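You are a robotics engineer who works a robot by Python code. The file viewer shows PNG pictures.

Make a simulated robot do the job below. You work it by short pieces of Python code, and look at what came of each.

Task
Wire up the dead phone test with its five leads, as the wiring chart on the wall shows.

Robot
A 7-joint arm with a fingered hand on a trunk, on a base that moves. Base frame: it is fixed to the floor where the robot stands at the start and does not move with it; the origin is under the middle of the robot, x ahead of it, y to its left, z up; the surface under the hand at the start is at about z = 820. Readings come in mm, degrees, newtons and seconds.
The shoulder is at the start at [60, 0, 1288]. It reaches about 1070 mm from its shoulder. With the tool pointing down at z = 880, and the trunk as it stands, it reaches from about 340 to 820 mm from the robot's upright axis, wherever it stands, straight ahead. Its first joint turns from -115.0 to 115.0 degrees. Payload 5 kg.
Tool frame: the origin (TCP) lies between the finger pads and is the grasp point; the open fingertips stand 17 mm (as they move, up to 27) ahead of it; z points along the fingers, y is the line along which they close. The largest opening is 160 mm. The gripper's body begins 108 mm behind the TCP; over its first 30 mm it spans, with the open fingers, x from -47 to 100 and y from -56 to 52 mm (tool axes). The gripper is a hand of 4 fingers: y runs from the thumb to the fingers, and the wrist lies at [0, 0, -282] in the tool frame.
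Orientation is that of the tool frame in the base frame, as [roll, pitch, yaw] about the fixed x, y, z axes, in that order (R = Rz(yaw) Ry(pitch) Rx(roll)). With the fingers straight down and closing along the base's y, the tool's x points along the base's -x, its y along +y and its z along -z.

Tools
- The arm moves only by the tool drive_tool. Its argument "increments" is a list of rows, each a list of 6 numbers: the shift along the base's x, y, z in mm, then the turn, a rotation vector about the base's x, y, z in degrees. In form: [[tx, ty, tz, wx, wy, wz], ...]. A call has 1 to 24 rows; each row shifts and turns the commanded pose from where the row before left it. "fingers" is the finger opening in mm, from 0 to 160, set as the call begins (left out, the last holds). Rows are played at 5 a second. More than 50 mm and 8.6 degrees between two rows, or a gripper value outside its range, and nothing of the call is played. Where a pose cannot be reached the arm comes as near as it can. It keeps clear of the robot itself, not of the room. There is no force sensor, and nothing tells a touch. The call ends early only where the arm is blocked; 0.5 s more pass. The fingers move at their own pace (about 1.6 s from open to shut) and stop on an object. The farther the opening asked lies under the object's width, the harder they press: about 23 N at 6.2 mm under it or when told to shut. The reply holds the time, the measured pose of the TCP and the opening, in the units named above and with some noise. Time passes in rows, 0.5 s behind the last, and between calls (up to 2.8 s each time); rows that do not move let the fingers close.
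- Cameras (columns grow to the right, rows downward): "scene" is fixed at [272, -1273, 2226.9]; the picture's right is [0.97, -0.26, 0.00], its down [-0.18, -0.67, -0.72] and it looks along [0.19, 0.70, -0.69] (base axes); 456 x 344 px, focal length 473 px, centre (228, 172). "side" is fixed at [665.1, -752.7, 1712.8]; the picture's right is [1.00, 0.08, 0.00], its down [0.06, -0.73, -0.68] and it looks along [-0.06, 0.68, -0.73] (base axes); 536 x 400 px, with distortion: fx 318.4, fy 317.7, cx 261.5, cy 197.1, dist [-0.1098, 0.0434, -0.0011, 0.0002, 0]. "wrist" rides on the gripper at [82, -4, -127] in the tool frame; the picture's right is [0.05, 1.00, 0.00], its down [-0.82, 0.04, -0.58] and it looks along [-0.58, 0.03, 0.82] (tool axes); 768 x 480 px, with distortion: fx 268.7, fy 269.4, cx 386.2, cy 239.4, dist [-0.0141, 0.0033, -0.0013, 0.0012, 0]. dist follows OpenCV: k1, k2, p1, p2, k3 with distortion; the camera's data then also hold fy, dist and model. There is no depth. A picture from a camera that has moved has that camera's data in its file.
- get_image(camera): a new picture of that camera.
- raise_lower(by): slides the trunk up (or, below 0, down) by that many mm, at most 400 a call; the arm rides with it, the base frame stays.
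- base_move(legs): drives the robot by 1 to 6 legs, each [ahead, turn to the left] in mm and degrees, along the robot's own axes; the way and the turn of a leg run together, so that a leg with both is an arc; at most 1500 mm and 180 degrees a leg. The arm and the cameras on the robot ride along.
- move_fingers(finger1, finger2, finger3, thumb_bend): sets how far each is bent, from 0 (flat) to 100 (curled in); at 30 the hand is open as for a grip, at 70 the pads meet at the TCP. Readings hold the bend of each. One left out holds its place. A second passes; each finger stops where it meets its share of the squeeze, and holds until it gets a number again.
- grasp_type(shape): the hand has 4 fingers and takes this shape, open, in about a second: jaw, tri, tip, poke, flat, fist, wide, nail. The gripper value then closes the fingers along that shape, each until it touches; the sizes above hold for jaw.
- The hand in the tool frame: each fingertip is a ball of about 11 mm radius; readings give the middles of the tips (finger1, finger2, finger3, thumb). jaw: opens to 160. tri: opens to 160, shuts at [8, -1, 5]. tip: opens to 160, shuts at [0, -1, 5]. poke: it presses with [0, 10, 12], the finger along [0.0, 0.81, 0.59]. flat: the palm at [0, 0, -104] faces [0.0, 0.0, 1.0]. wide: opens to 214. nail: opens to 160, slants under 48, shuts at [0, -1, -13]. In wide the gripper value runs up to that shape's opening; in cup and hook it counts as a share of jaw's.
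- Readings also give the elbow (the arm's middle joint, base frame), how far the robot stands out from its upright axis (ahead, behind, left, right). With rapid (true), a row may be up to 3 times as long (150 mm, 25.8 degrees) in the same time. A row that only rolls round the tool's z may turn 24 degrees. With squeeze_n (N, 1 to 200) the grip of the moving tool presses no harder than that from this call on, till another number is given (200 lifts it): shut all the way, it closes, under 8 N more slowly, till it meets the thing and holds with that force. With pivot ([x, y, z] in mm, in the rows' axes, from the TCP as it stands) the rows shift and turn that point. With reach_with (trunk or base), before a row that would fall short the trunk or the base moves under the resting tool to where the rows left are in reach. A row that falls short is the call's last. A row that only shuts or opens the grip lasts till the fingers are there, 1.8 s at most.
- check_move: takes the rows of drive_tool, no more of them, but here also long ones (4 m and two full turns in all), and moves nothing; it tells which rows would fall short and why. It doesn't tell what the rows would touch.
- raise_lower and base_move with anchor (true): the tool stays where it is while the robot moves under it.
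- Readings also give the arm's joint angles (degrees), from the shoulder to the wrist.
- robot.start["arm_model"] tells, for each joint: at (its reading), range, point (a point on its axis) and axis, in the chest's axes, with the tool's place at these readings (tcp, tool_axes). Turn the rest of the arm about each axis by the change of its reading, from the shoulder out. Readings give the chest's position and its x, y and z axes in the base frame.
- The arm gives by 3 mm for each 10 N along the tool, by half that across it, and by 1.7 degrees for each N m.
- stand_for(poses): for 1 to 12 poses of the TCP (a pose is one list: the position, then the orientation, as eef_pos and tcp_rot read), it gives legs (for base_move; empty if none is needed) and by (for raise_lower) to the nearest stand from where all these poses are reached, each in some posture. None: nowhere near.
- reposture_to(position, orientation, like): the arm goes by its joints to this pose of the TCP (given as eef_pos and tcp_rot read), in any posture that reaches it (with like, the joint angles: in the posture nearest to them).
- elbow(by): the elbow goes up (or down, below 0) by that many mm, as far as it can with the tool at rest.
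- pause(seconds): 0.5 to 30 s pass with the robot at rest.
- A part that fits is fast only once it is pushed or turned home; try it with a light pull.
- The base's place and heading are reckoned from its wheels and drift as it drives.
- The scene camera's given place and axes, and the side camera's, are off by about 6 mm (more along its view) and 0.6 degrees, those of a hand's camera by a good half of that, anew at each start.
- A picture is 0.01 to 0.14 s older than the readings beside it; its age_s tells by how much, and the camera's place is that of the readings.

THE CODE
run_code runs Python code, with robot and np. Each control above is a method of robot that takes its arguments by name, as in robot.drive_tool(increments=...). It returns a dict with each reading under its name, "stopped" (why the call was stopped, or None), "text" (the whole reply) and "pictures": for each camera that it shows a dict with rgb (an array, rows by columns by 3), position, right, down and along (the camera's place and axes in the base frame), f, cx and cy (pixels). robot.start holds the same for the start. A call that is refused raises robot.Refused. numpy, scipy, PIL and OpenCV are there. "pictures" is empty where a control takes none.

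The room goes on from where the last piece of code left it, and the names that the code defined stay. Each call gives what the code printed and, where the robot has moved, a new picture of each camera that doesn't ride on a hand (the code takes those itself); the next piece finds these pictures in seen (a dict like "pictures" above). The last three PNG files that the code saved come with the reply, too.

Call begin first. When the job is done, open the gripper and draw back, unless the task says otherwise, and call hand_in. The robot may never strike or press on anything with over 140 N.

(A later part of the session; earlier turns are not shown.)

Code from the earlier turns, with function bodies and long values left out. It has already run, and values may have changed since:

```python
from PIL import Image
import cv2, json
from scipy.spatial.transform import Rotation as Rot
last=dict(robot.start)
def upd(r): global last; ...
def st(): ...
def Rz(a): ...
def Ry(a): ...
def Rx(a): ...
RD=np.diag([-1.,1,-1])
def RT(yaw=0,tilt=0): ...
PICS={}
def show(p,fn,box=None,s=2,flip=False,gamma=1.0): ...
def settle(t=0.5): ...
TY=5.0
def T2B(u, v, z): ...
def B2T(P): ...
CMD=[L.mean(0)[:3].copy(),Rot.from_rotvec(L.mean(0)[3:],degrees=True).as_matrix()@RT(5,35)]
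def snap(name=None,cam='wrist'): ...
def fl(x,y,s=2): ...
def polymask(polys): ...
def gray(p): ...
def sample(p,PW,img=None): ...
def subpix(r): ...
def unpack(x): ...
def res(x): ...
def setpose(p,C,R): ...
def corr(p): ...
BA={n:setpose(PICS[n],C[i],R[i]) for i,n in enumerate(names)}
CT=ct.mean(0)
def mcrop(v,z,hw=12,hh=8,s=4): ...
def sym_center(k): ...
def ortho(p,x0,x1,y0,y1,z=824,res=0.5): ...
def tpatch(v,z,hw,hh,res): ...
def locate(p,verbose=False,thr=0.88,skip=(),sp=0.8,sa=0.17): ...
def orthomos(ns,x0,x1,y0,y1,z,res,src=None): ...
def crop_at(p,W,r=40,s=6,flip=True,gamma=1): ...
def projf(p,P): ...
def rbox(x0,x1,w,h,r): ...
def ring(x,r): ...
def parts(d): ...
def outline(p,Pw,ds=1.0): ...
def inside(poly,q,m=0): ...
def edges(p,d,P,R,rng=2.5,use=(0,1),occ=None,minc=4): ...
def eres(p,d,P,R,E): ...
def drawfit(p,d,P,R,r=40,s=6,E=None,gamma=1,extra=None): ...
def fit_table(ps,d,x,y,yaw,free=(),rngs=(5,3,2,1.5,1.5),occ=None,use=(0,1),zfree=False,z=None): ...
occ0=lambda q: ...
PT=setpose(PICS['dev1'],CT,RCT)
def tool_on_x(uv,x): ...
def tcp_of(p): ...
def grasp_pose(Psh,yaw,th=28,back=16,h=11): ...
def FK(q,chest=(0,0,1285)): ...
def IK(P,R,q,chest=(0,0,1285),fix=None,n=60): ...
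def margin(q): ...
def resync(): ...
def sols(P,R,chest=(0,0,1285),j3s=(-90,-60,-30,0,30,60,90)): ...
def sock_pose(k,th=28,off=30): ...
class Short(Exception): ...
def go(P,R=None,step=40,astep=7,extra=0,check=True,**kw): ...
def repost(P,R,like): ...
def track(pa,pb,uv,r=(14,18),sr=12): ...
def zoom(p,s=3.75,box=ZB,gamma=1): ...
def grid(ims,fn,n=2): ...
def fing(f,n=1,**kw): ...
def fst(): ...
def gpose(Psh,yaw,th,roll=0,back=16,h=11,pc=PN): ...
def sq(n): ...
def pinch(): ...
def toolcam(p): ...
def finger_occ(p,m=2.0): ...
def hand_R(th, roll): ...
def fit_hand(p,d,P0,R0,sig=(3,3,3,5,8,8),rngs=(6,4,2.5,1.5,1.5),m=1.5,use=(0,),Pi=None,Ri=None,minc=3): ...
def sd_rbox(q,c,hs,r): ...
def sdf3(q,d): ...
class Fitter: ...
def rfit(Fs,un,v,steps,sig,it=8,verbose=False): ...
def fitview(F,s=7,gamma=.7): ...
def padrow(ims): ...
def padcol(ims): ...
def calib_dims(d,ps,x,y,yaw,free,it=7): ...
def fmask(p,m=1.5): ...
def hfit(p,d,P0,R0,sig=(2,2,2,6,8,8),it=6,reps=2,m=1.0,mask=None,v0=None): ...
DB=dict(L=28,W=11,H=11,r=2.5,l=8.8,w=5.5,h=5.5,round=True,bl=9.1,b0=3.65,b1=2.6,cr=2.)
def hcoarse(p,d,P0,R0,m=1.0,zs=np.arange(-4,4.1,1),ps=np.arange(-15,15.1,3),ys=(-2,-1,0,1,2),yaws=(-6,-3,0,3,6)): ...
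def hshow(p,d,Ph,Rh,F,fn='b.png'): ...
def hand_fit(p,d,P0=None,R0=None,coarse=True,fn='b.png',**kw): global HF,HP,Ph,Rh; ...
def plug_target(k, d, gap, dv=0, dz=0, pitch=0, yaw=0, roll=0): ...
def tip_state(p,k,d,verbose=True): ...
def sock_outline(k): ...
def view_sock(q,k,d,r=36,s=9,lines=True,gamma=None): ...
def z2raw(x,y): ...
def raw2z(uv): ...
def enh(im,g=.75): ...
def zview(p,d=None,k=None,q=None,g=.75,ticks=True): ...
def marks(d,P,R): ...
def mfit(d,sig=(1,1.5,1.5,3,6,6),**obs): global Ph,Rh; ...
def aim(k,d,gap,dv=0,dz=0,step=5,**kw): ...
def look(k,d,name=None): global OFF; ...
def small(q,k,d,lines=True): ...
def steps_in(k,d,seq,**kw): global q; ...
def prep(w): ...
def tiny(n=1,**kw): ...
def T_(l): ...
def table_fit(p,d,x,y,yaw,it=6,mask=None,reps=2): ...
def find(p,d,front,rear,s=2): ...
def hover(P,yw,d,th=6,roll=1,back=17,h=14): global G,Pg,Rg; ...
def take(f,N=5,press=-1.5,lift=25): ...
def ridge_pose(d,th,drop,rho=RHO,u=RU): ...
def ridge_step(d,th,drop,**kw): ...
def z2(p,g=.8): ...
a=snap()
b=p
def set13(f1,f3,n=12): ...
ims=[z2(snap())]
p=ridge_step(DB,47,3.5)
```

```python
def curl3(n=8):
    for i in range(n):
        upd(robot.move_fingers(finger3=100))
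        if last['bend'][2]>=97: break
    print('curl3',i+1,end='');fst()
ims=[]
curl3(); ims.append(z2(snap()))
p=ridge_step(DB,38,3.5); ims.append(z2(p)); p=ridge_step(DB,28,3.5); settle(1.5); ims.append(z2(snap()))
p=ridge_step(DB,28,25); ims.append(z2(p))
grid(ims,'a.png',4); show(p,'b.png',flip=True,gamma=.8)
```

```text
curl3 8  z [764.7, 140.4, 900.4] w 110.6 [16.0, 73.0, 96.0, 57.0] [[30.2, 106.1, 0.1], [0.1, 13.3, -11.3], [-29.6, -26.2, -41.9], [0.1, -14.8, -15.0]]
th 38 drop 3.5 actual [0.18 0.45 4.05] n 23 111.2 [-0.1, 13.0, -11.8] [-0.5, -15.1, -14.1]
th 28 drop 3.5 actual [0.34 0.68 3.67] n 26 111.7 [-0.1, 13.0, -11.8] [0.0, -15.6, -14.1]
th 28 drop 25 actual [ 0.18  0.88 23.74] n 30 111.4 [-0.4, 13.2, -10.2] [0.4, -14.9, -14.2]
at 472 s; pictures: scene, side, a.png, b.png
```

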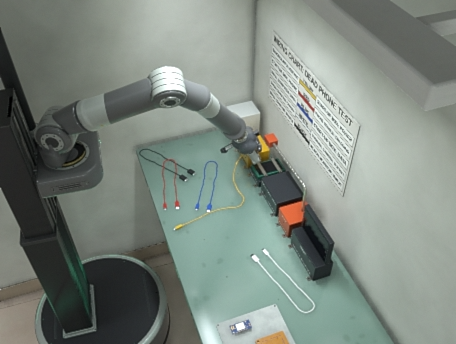

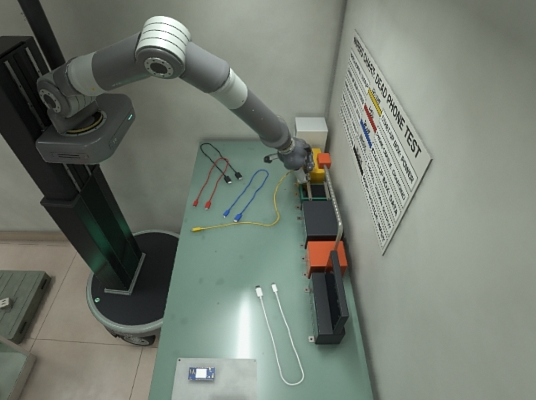

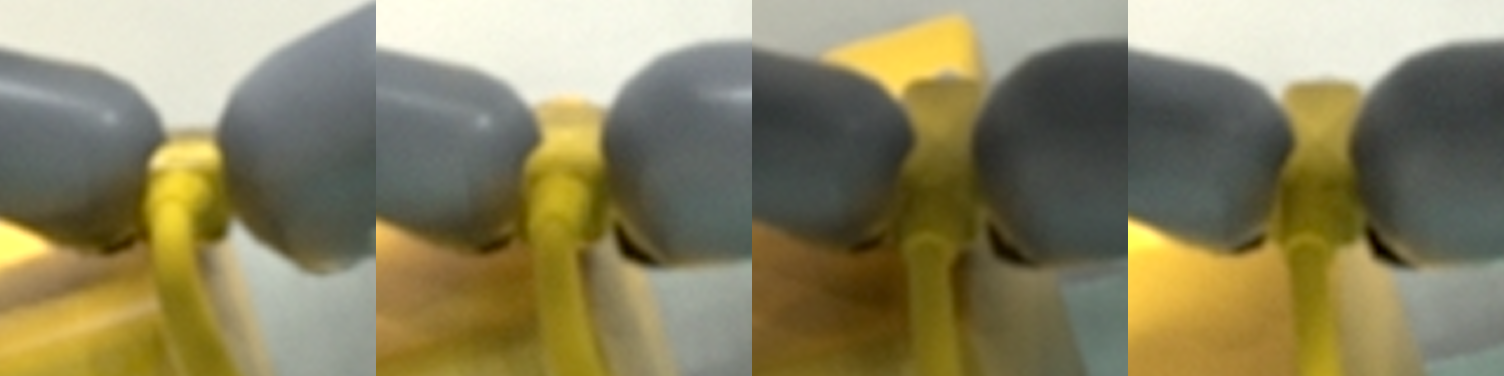

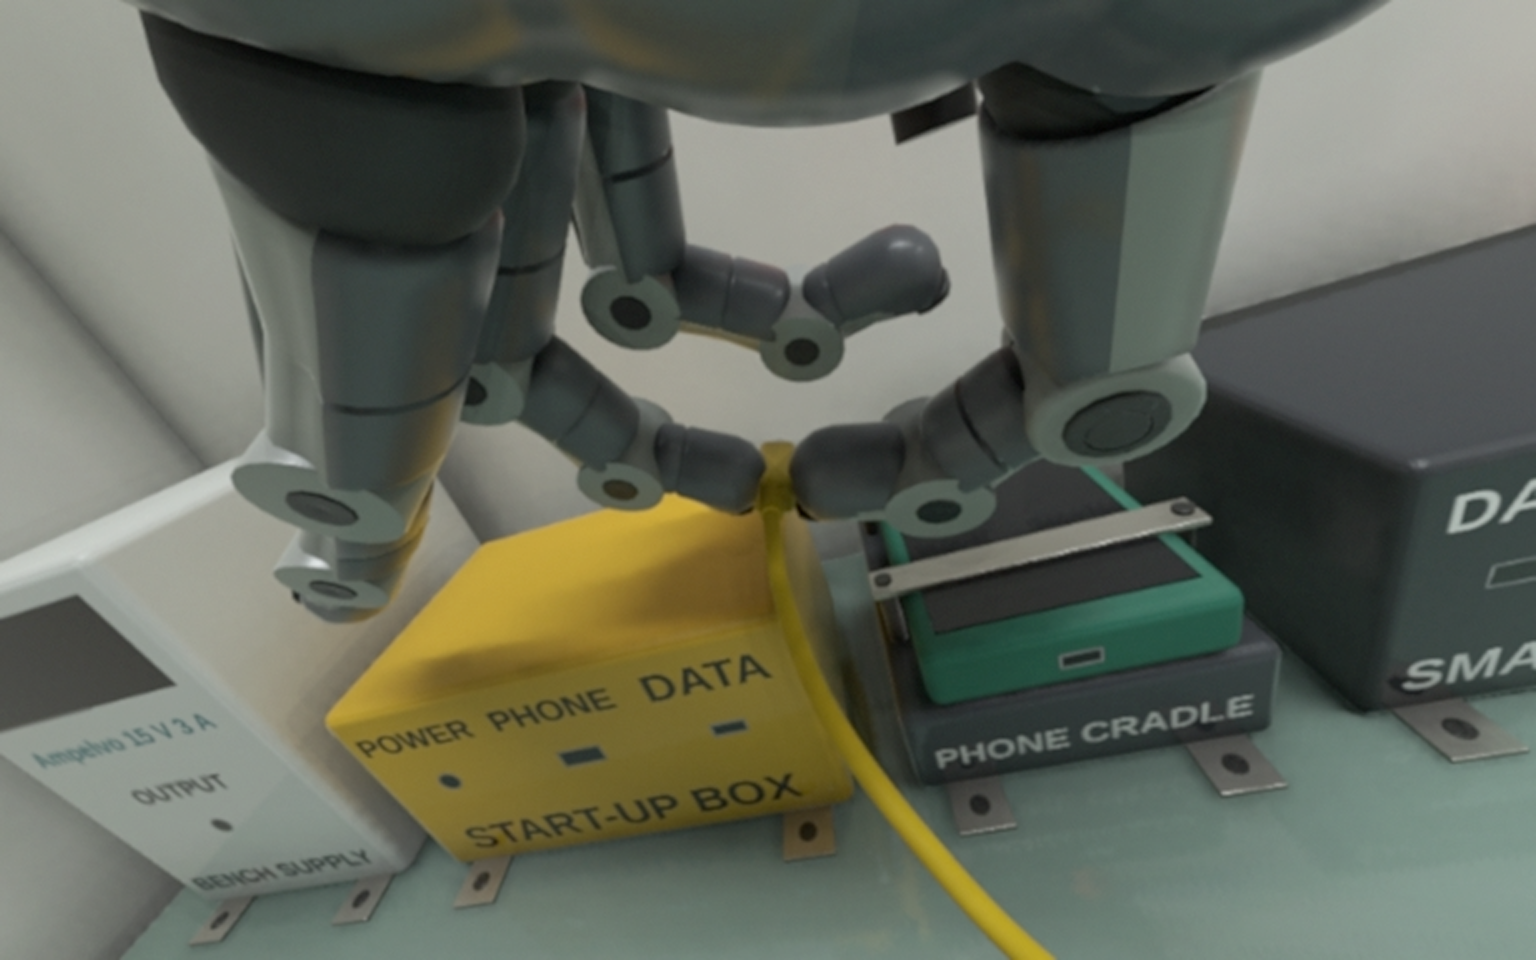

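```python
Rh=hand_R(31,0);Ph=pinch()+Rh@[18,0,-4.5]
go(T2B(700,90,935),Rz(TY)@Rx(10)@Ry(-30)@RD,step=15,astep=3)
P,R=plug_target('pow',DB,95,dz=0); go(P,R,step=15,astep=3); settle(); st(); fst()
p=snap(); hand_fit(p,DB,ps=np.arange(-12,12.1,3),m=0.5)
grid([zview(p,DB),zview(p)],'a.png')
```

```text
t 477.1 pos [610.0, 249.7, 861.7] rot [179.8, 31.1, -175.2] w 111.8 J [-48.0, 57.7, -19.9, 111.6, 7.7, -16.0, -53.7] elb [303.5, 248.7, 1461.4] chest [0.3, 0.5, 1288.2]
  z [610.0, 249.7, 861.7] w 111.8 [16.0, 73.0, 100.0, 62.0] [[29.6, 107.0, -1.6], [0.0, 13.0, -12.6], [-29.9, -25.5, -51.8], [0.1, -16.0, -15.0]]
coarse [ 0.   0.5 -3.   0.  -3.   6. ] 2.0283476634661897
hfit [-0.    0.18 -3.19 -4.89 -3.1   7.16] sd [0.74 0.11 0.37 1.02 0.62 0.3 ] e 11.5
shoulder rel pinch [18.52  1.51 -8.97] hand tilt,roll,yaw rel plug [27.59  4.68 -7.3 ]
at 477 s; pictures: scene, side, b.png, a.png
```

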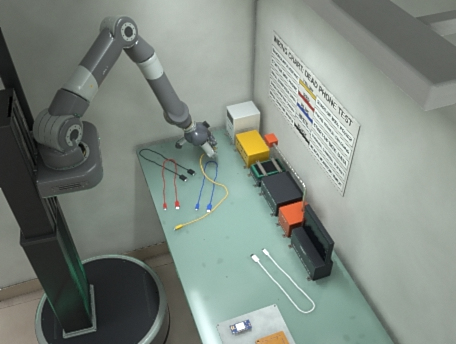

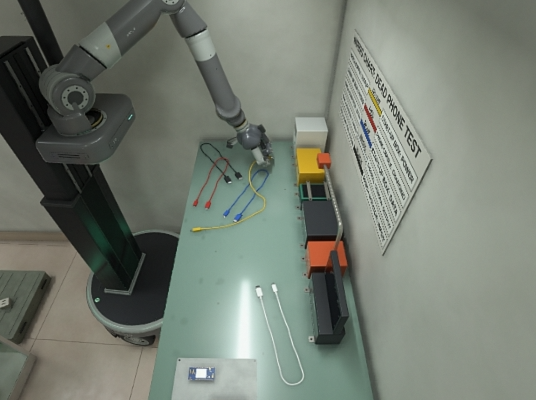

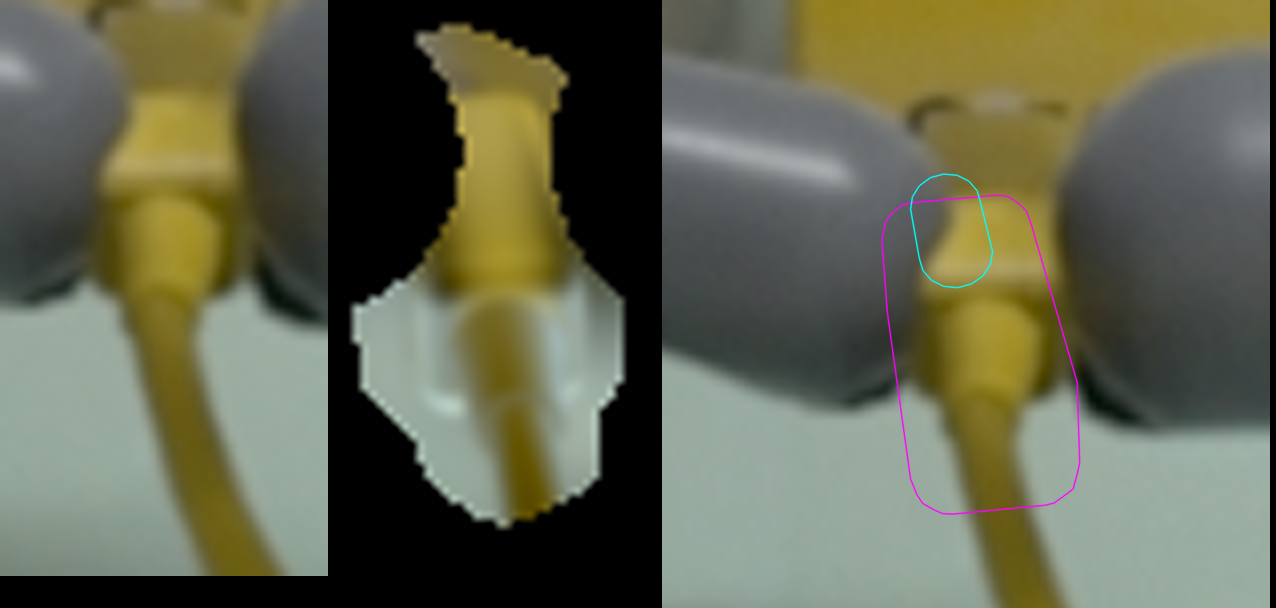

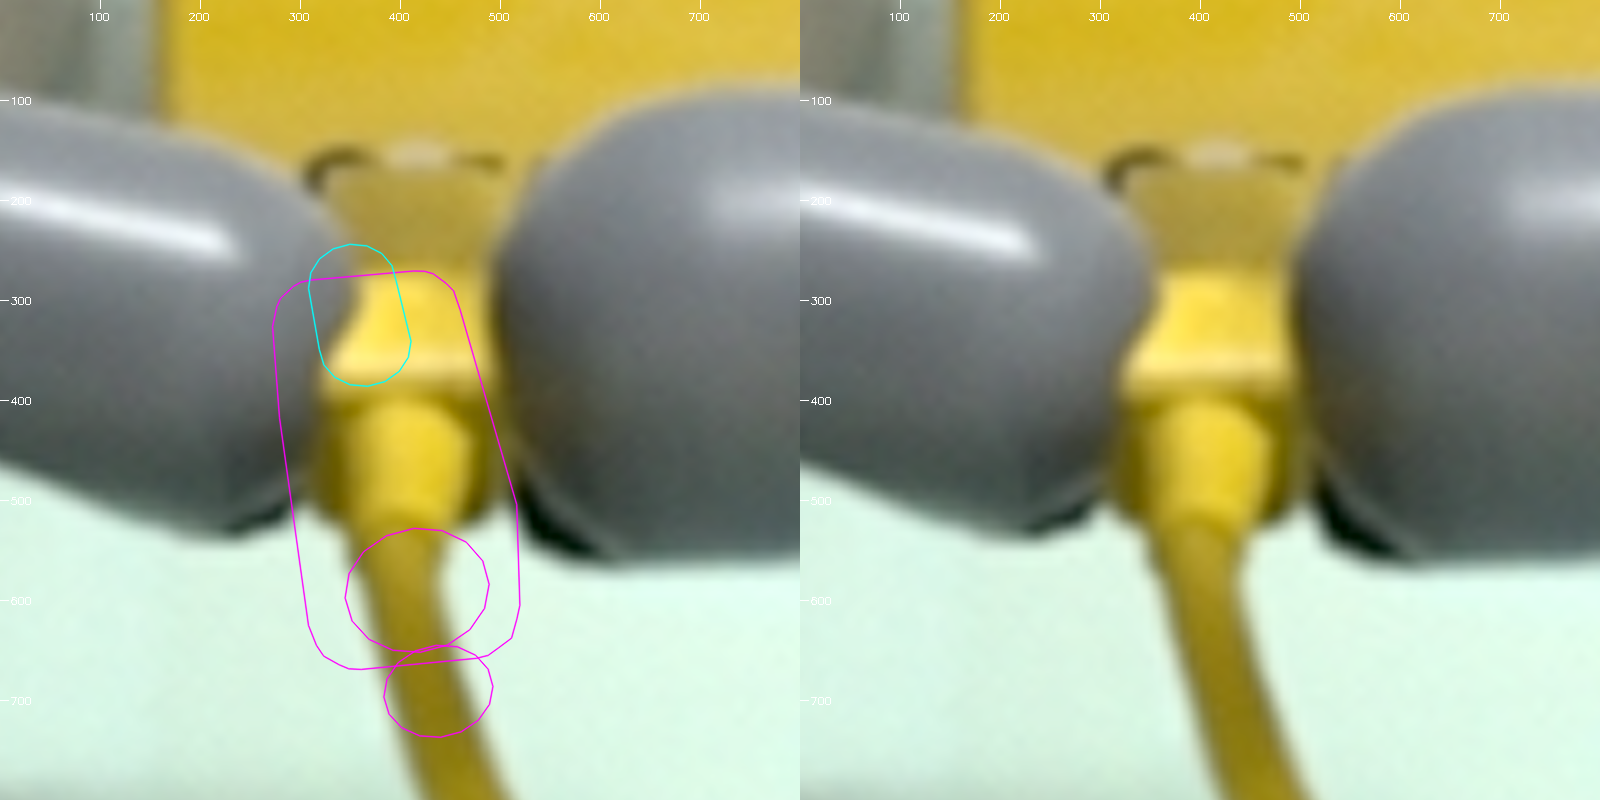

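```python
def hstate():
    pc=pinch();print('shoulder rel pinch',Rh.T@(Ph-pc),'hand tilt,roll,yaw rel plug',Rot.from_matrix(Rh.T@RD.T).as_euler('yxz',degrees=True)*[-1,1,1])
Rh=hand_R(31,0);Ph=pinch()+Rh@[18,0,-3.5]
mfit(DB,sig=(1,2,1,3,8,8),tx=418,ty=143,fy=168,rl=312,rr=510,rt=375,rb=528,by=508,bx=400,slope=0); hstate()
a=zview(p,DB)
OFF=np.array([1.,0,1.])
aim('pow',DB,25,dz=6,step=12); q,tip,ang=look('pow',DB)
aim('pow',DB,10,dz=3); q,tip,ang=look('pow',DB)
grid([a,zview(q,DB,'pow',q)],'a.png'); fst()
```

```text
mfit [ 2.52  0.29  0.73 -2.4  -2.33 -0.09] {'tx': 0.6, 'ty': 0.3, 'fy': -1.7, 'rl': -11.9, 'rr': 6.8, 'rt': -4.8, 'rb': 12.4, 'by': -2.5, 'bx': 3.5, 'slope': 0.2}
shoulder rel pinch [20.4   0.42 -2.85] hand tilt,roll,yaw rel plug [28.67  2.41  0.04]
locate n 11 d [-0.53  0.68 -0.02  0.06  0.15  0.02] rms 0.11783281684473766
tip(u,v,z) [-25.49   0.99   6.72] roll,pitch,yaw [ 0.33  0.02 -0.04] tcp-cmd [0.51 0.97 1.71]
locate n 11 d [0.44 0.56 0.09 0.01 0.18 0.13] rms 0.22419718364416968
tip(u,v,z) [-10.52  -0.25   3.08] roll,pitch,yaw [ 0.33 -0.04 -0.04] tcp-cmd [-0.01  0.79  1.81]
  z [691.4, 256.9, 860.0] w 111.8 [16.0, 73.0, 100.0, 62.0] [[29.6, 107.0, -1.6], [-0.3, 12.9, -12.8], [-29.9, -25.5, -51.8], [0.3, -15.5, -14.2]]
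at 481 s; pictures: scene, side, a.png
```

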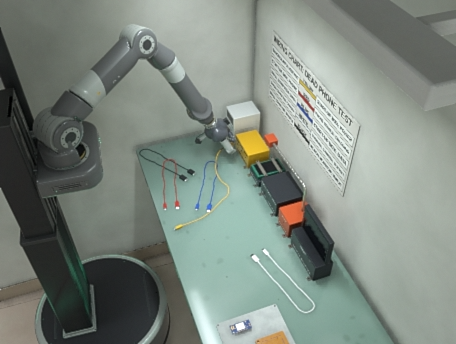

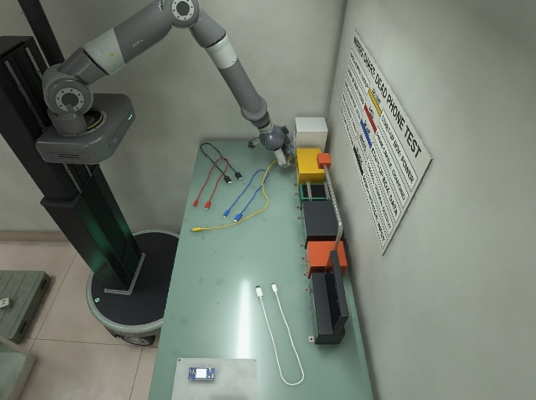

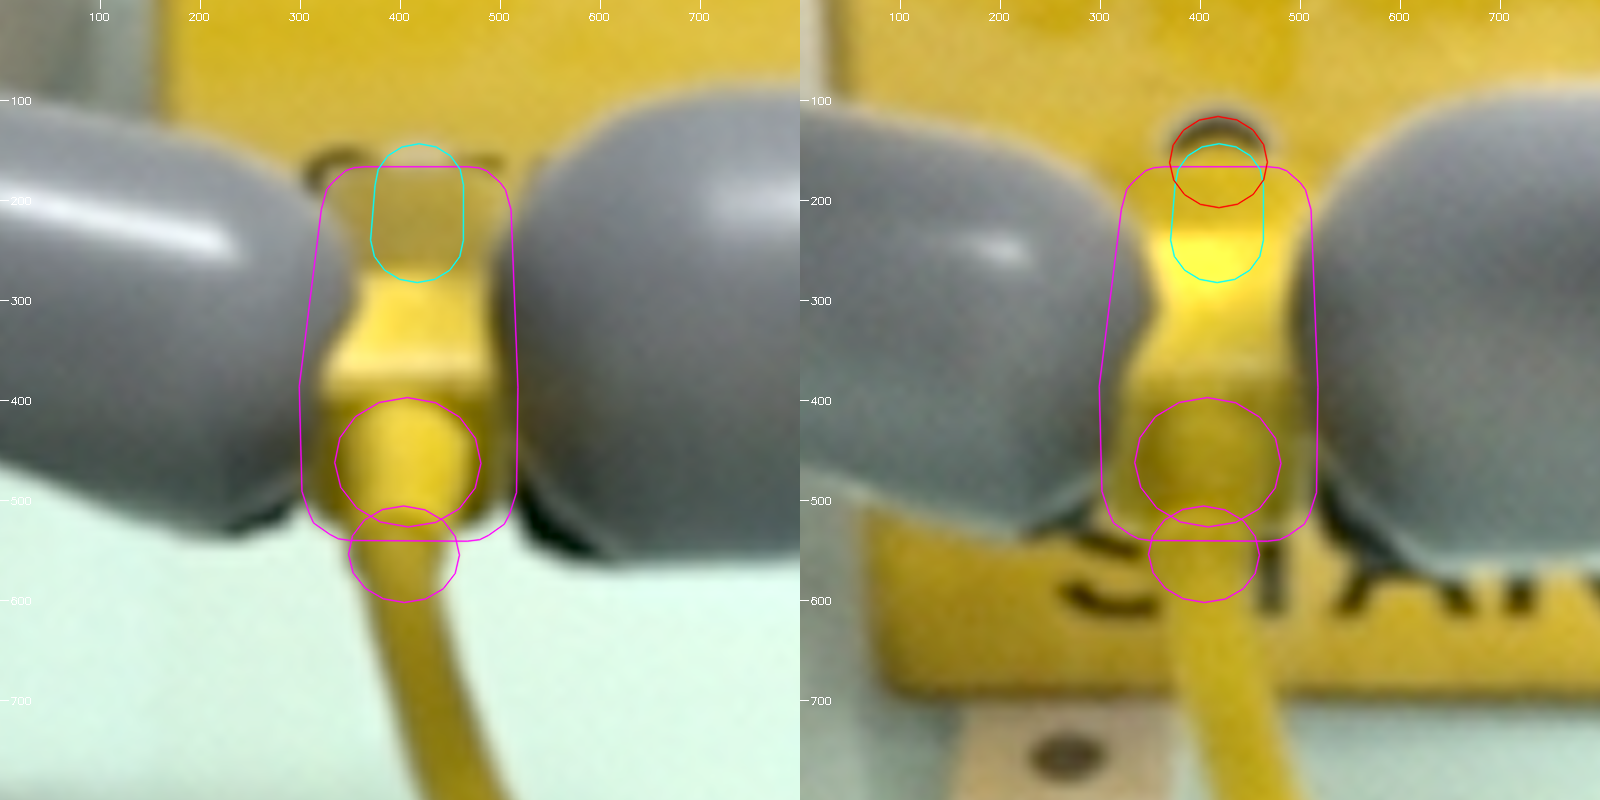

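```python
DB.update(W=10.2,H=10.2,L=27.5,r=2.2)
Rh=hand_R(29,2);Ph=pinch()+Rh@[18.3,0,-3.]
mfit(DB,sig=(.7,2,1,3,8,8),tx=417,ty=146,fy=169,rl=312,rr=510,rt=375,rb=528,by=508,bx=400,slope=0); hstate()
aim('pow',DB,6,dz=2.5); q,tip,ang=look('pow',DB); t_prev=tip
for dd in ([0,.3,0],[0,.3,0],[0,0,-.3],[0,0,-.3],[.5,0,0],[.5,0,0]):
    go(CMD[0]+T2B(*dd)); p=snap(); q,tip,ang=tip_state(p,'pow',DB,False); print(dd,tip-t_prev,tip); t_prev=tip
```

```text
mfit [ 0.51  0.18  0.95 -0.63 -0.26  0.02] {'tx': 0.7, 'ty': -2.6, 'fy': 2.3, 'rl': -5.1, 'rr': -0.3, 'rt': -0.8, 'rb': 6.7, 'by': -4.2, 'bx': 3.7, 'slope': -0.0}
shoulder rel pinch [18.8   0.2  -2.05] hand tilt,roll,yaw rel plug [28.74  2.63 -0.03]
locate n 11 d [-0.15  0.01  1.2   0.07  0.15  0.15] rms 0.20038807389280291
tip(u,v,z) [-6.24  0.47  2.05] roll,pitch,yaw [ 0.11 -0.1   0.04] tcp-cmd [-0.27  1.26  1.4 ]
[0, 0.3, 0] [ 0.03  0.08 -0.16] [-6.21  0.55  1.89]
[0, 0.3, 0] [ 0.   -0.02  0.02] [-6.21  0.53  1.91]
[0, 0, -0.3] [ 0.14  0.16 -0.43] [-6.07  0.68  1.48]
[0, 0, -0.3] [ 0.06  0.04 -0.06] [-6.01  0.72  1.42]
[0.5, 0, 0] [ 1.01 -0.32 -0.34] [-5.01  0.41  1.08]
[0.5, 0, 0] [0.05 0.12 0.14] [-4.95  0.53  1.22]
at 486 s; pictures: scene, side
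```

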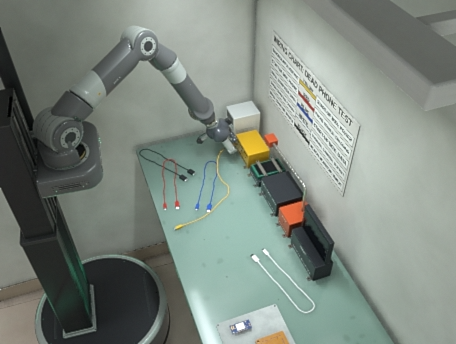

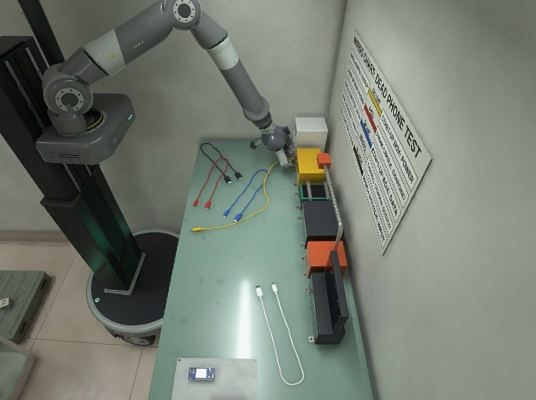

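```python
def meas(k,d):
    global q
    p=snap();q,tip,ang=tip_state(p,k,d,False);return tip
def ray_slope(d):
    r_=Rh.T@(Ph+Rh[:,0]*d['l']-CT);return r_[2]/r_[0]
def servo(k,d,tgt,tol=.3,n=6,gain=.7,tip=None,utol=.8):
    tgt=np.array(tgt,float);sl=ray_slope(d);log=[]
    tip=meas(k,d) if tip is None else tip
    for i in range(n):
        e=tgt-tip;ez=e[2]-sl*e[0]*(tgt[0]<=0)
        if abs(e[1])<tol and abs(ez)<tol and abs(e[0])<utol: break
        dd=e*(1 if np.linalg.norm(e)>1.5 else gain)
        go(CMD[0]+T2B(*dd),step=1.5);tip=meas(k,d);log.append(tip.round(1))
    print('servo',tgt,'->',tip,len(log),'n',q['nloc']);return tip
def frames(ims): Image.fromarray(padcol([padrow([a for a,b in ims]),padrow([b for a,b in ims])])).save('a.png')
def fr(k,d): return small(q,k,d),small(q,k,d,False)
def small(q,k,d,lines=True):
    return cv2.resize(zview(q,d if lines else None,k if lines else None,q,ticks=False)[30:680,150:690],None,fx=.55,fy=.55,interpolation=cv2.INTER_AREA)
sl=ray_slope(DB);print(sl);ims=[]
for u in (-3,-1.5,0,1.5):
    tip=servo('pow',DB,[u,0,sl*min(u,0)],n=4 if u<=0 else 1); ims.append(fr('pow',DB)); print('   dev',B2T(tcp_of(q)[0]-CMD[0]))
frames(ims)
```

```text
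-0.4037562128509354
servo [-3.    0.    1.21] -> [-2.69  0.1   1.21] 2 n 11
   dev [0.25 1.28 1.55]
servo [-1.5   0.    0.61] -> [-2.16 -0.01  1.03] 1 n 11
   dev [-0.08  1.25  1.84]
servo [ 0.  0. -0.] -> [ 0.01 -0.12 -0.25] 2 n 10
   dev [-0.52  1.07  1.37]
servo [ 1.5  0.  -0. ] -> [1.35 0.29 0.03] 1 n 9
   dev [-0.67  1.37  1.4 ]
at 490 s; pictures: scene, side, a.png
```

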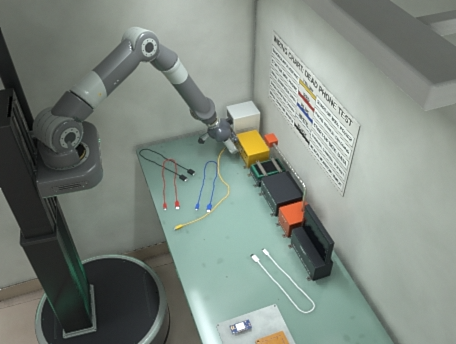

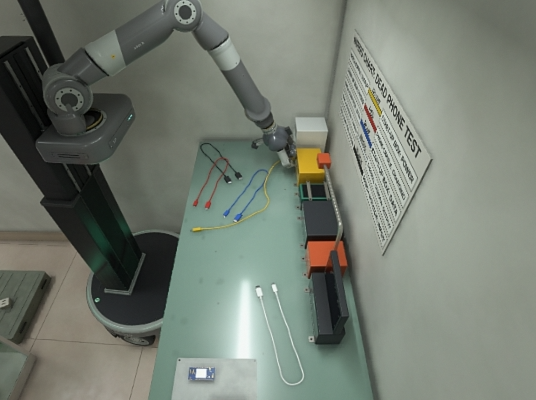

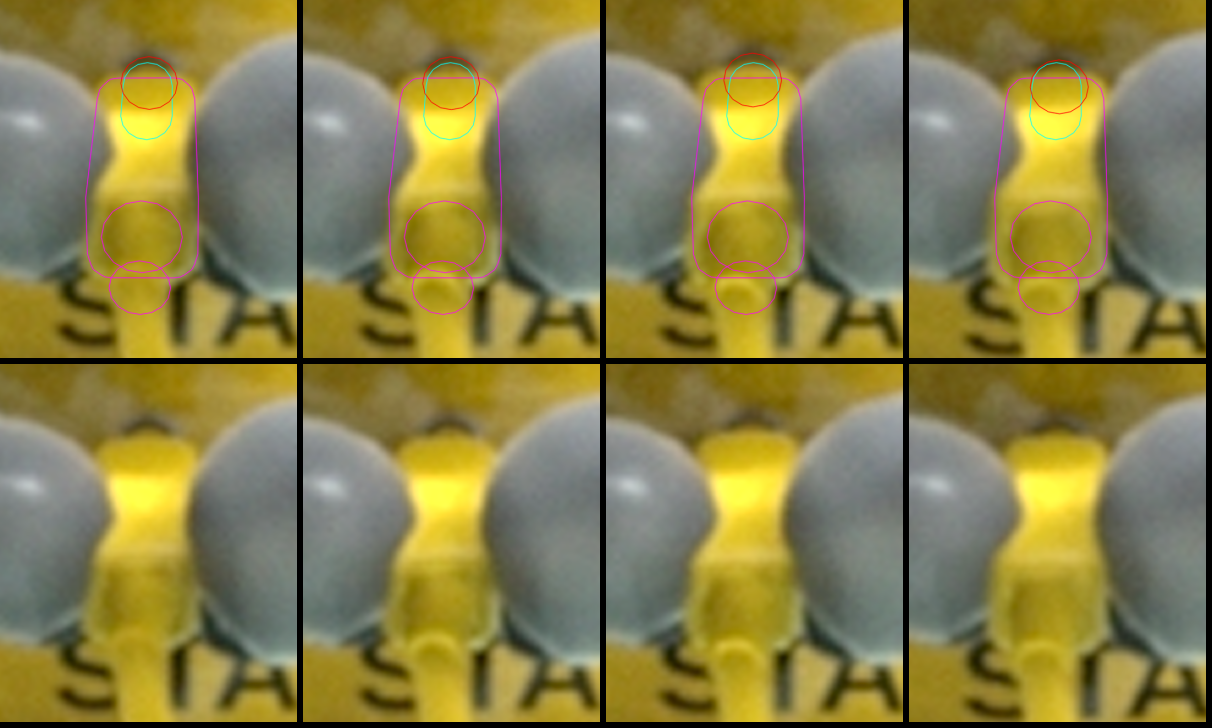

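```python
def push(k,d,n,du=1.5,dv=0,dz=0):
    ims=[]
    for i in range(n):
        qa=q;go(CMD[0]+T2B(du,dv,dz),step=1.);tip=meas(k,d)
        s,mx=track(qa,q,projf(PT,Ph+Rh@[-d['L'],0,1]),(7,9),4)
        print('tip',tip,'n',q['nloc'],'dev',B2T(tcp_of(q)[0]-CMD[0]),'shift px',-s,round(mx,2),last['fingertips'][1],last['fingertips'][3]);ims.append(fr(k,d))
    frames(ims)
push('pow',DB,4)
```

```text
tip [ 1.92 -0.02  0.11] n 9 dev [-1.59  1.05  1.46] shift px [-1.38  0.96] 0.94 [-0.3, 13.3, -11.1] [0.4, -15.3, -14.7]
tip [ 2.56 -0.24  0.19] n 9 dev [-2.44  0.85  1.52] shift px [ 1.17 -1.08] 0.96 [-0.8, 12.6, -12.3] [-0.5, -16.2, -14.4]
tip [3.04 0.18 0.9 ] n 10 dev [-3.45  1.25  2.21] shift px [-1.61  0.22] 0.94 [-0.3, 13.1, -10.5] [0.1, -15.0, -14.1]
go err [-4.2  -0.46  0.86] [-0.05 -0.6  -0.08]
tip [3.52 0.34 1.14] n 10 dev [-4.4   1.43  2.28] shift px [0.83 0.1 ] 0.96 [-0.3, 12.8, -11.7] [0.1, -15.0, -14.1]
at 493 s; pictures: scene, side, a.png
```

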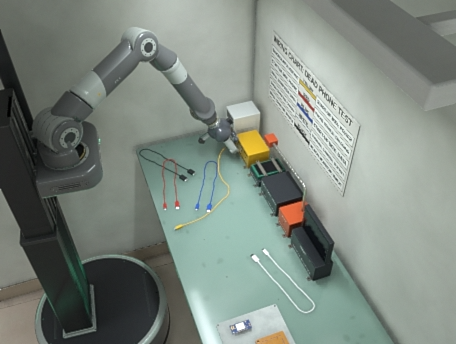

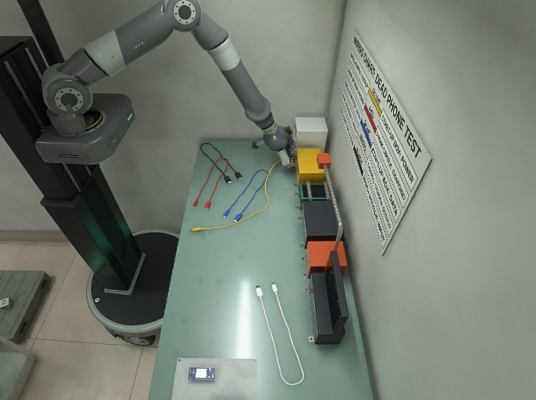

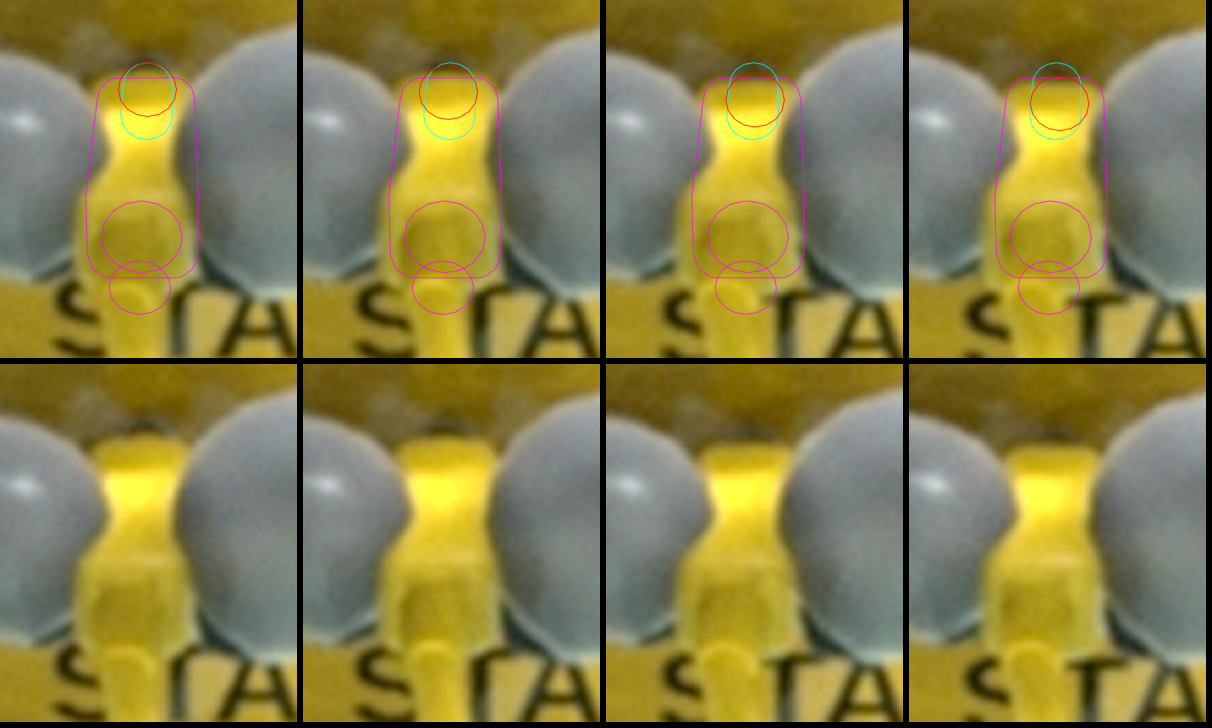

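```python
qa=q;print('loaded',Rot.from_matrix(tcp_of(q)[1]@CMD[1].T).as_rotvec(degrees=True))
show(q,'b.png',box=(234,170,534,390),s=5,flip=True,gamma=.7)
go(CMD[0]+T2B(-4.5,0,0),step=1.5); tip=meas('pow',DB); print(tip,B2T(tcp_of(q)[0]-CMD[0]),Rot.from_matrix(tcp_of(q)[1]@CMD[1].T).as_rotvec(degrees=True))
Pt,Rt=tcp_of(qa)
for nm,c in dict(dip=[-30,-4.6,-38.6],pip=[-30,35.5,-48.7],tip3=[-30,-25,-52],f2=last['fingertips'][1],th=last['fingertips'][3]).items(): print(nm,B2T(Pt+Rt@np.array(c,float)))
grid([zview(qa,None,'pow',qa),zview(q,None,'pow',q)],'a.png')
```

```text
loaded [-0.02 -0.43 -0.09]
[3.31 0.14 1.61] [-0.16  1.21  2.87] [ 0.01 -0.14 -0.03]
dip [734.25 189.62 905.9 ]
pip [729.4  229.29 916.51]
tip3 [727.68 168.73 916.67]
f2 [721.46 208.73 868.75]
th [721.64 180.27 869.32]
at 494 s; pictures: scene, side, b.png, a.png
```

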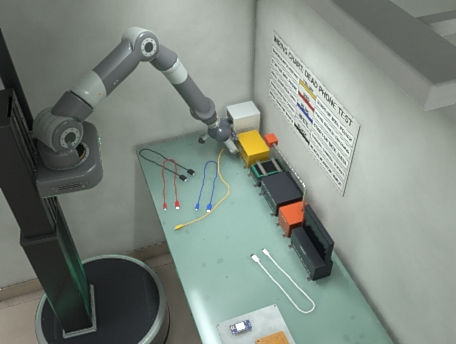

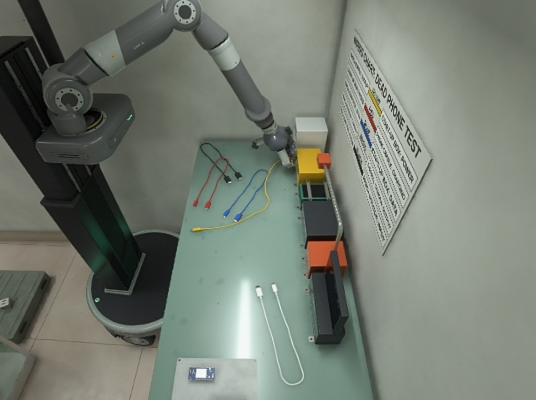

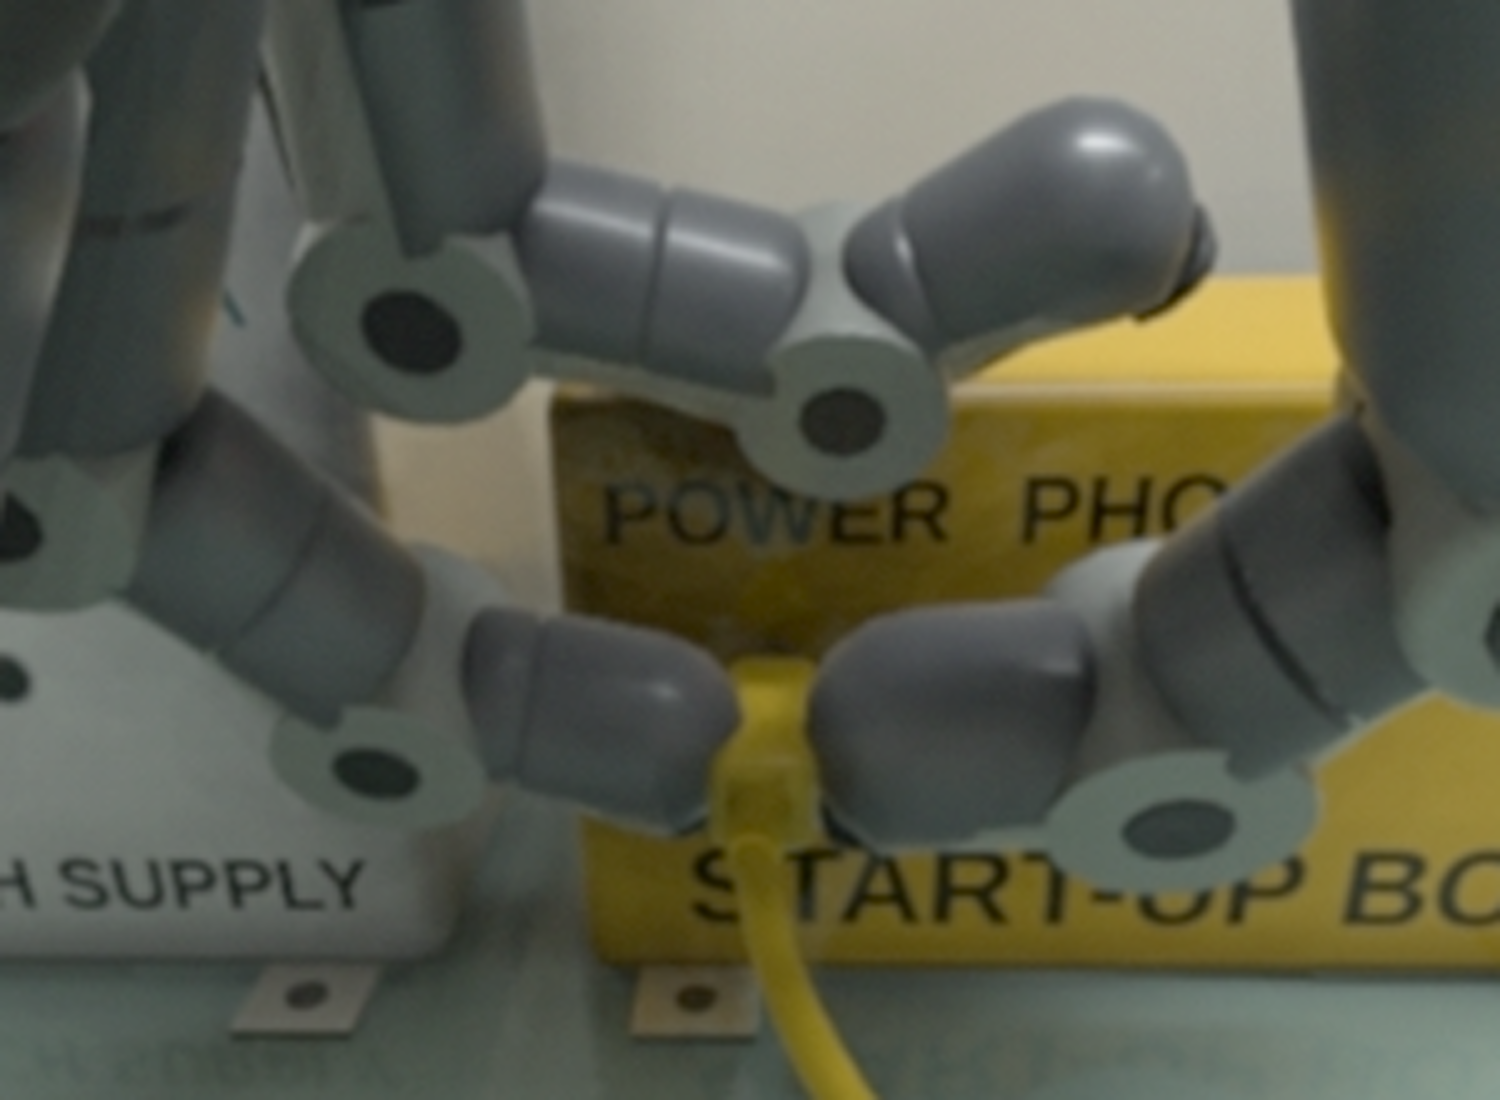

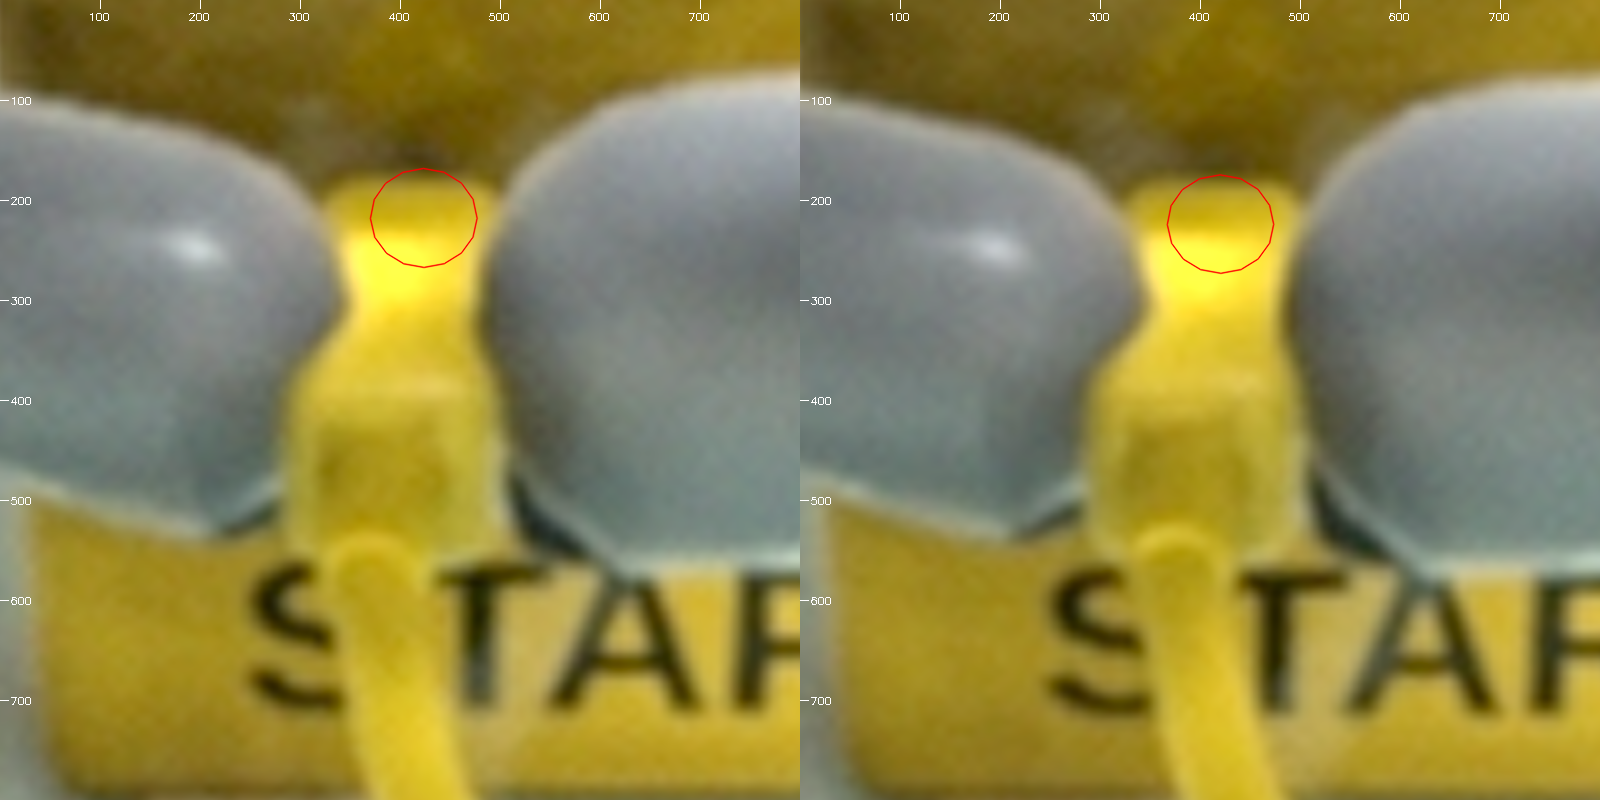

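```python
go(CMD[0]+T2B(-6,0,0),step=1.5); tip=meas('pow',DB); print(tip)
def cz(p,W,r=14,s=14): 
    im=crop_at(p,W,r,s)[0];return enh(im.astype(np.float32),.7)
ims=[cz(BA['top3'],[444,-107,826]),cz(BA['top3'],[491,-101,826]),cz(BA['top2'],[444,-107,826]),cz(corr(PICS['y1b']),[489,-101,826]),
 cz(BA['c1'],[620,-302,826],20,9.8),cz(BA['dev7'],[620,-302,826],20,9.8),cz(BA['c3'],[665,-287,825],14,14),cz(BA['c1'],[665,-287,825],14,14)]
grid(ims,'b.png',4)
grid([zview(q,DB,'pow',q),zview(q)],'a.png')
```

```text
[-1.02 -0.26 -0.02]
at 495 s; pictures: scene, side, b.png, a.png
```

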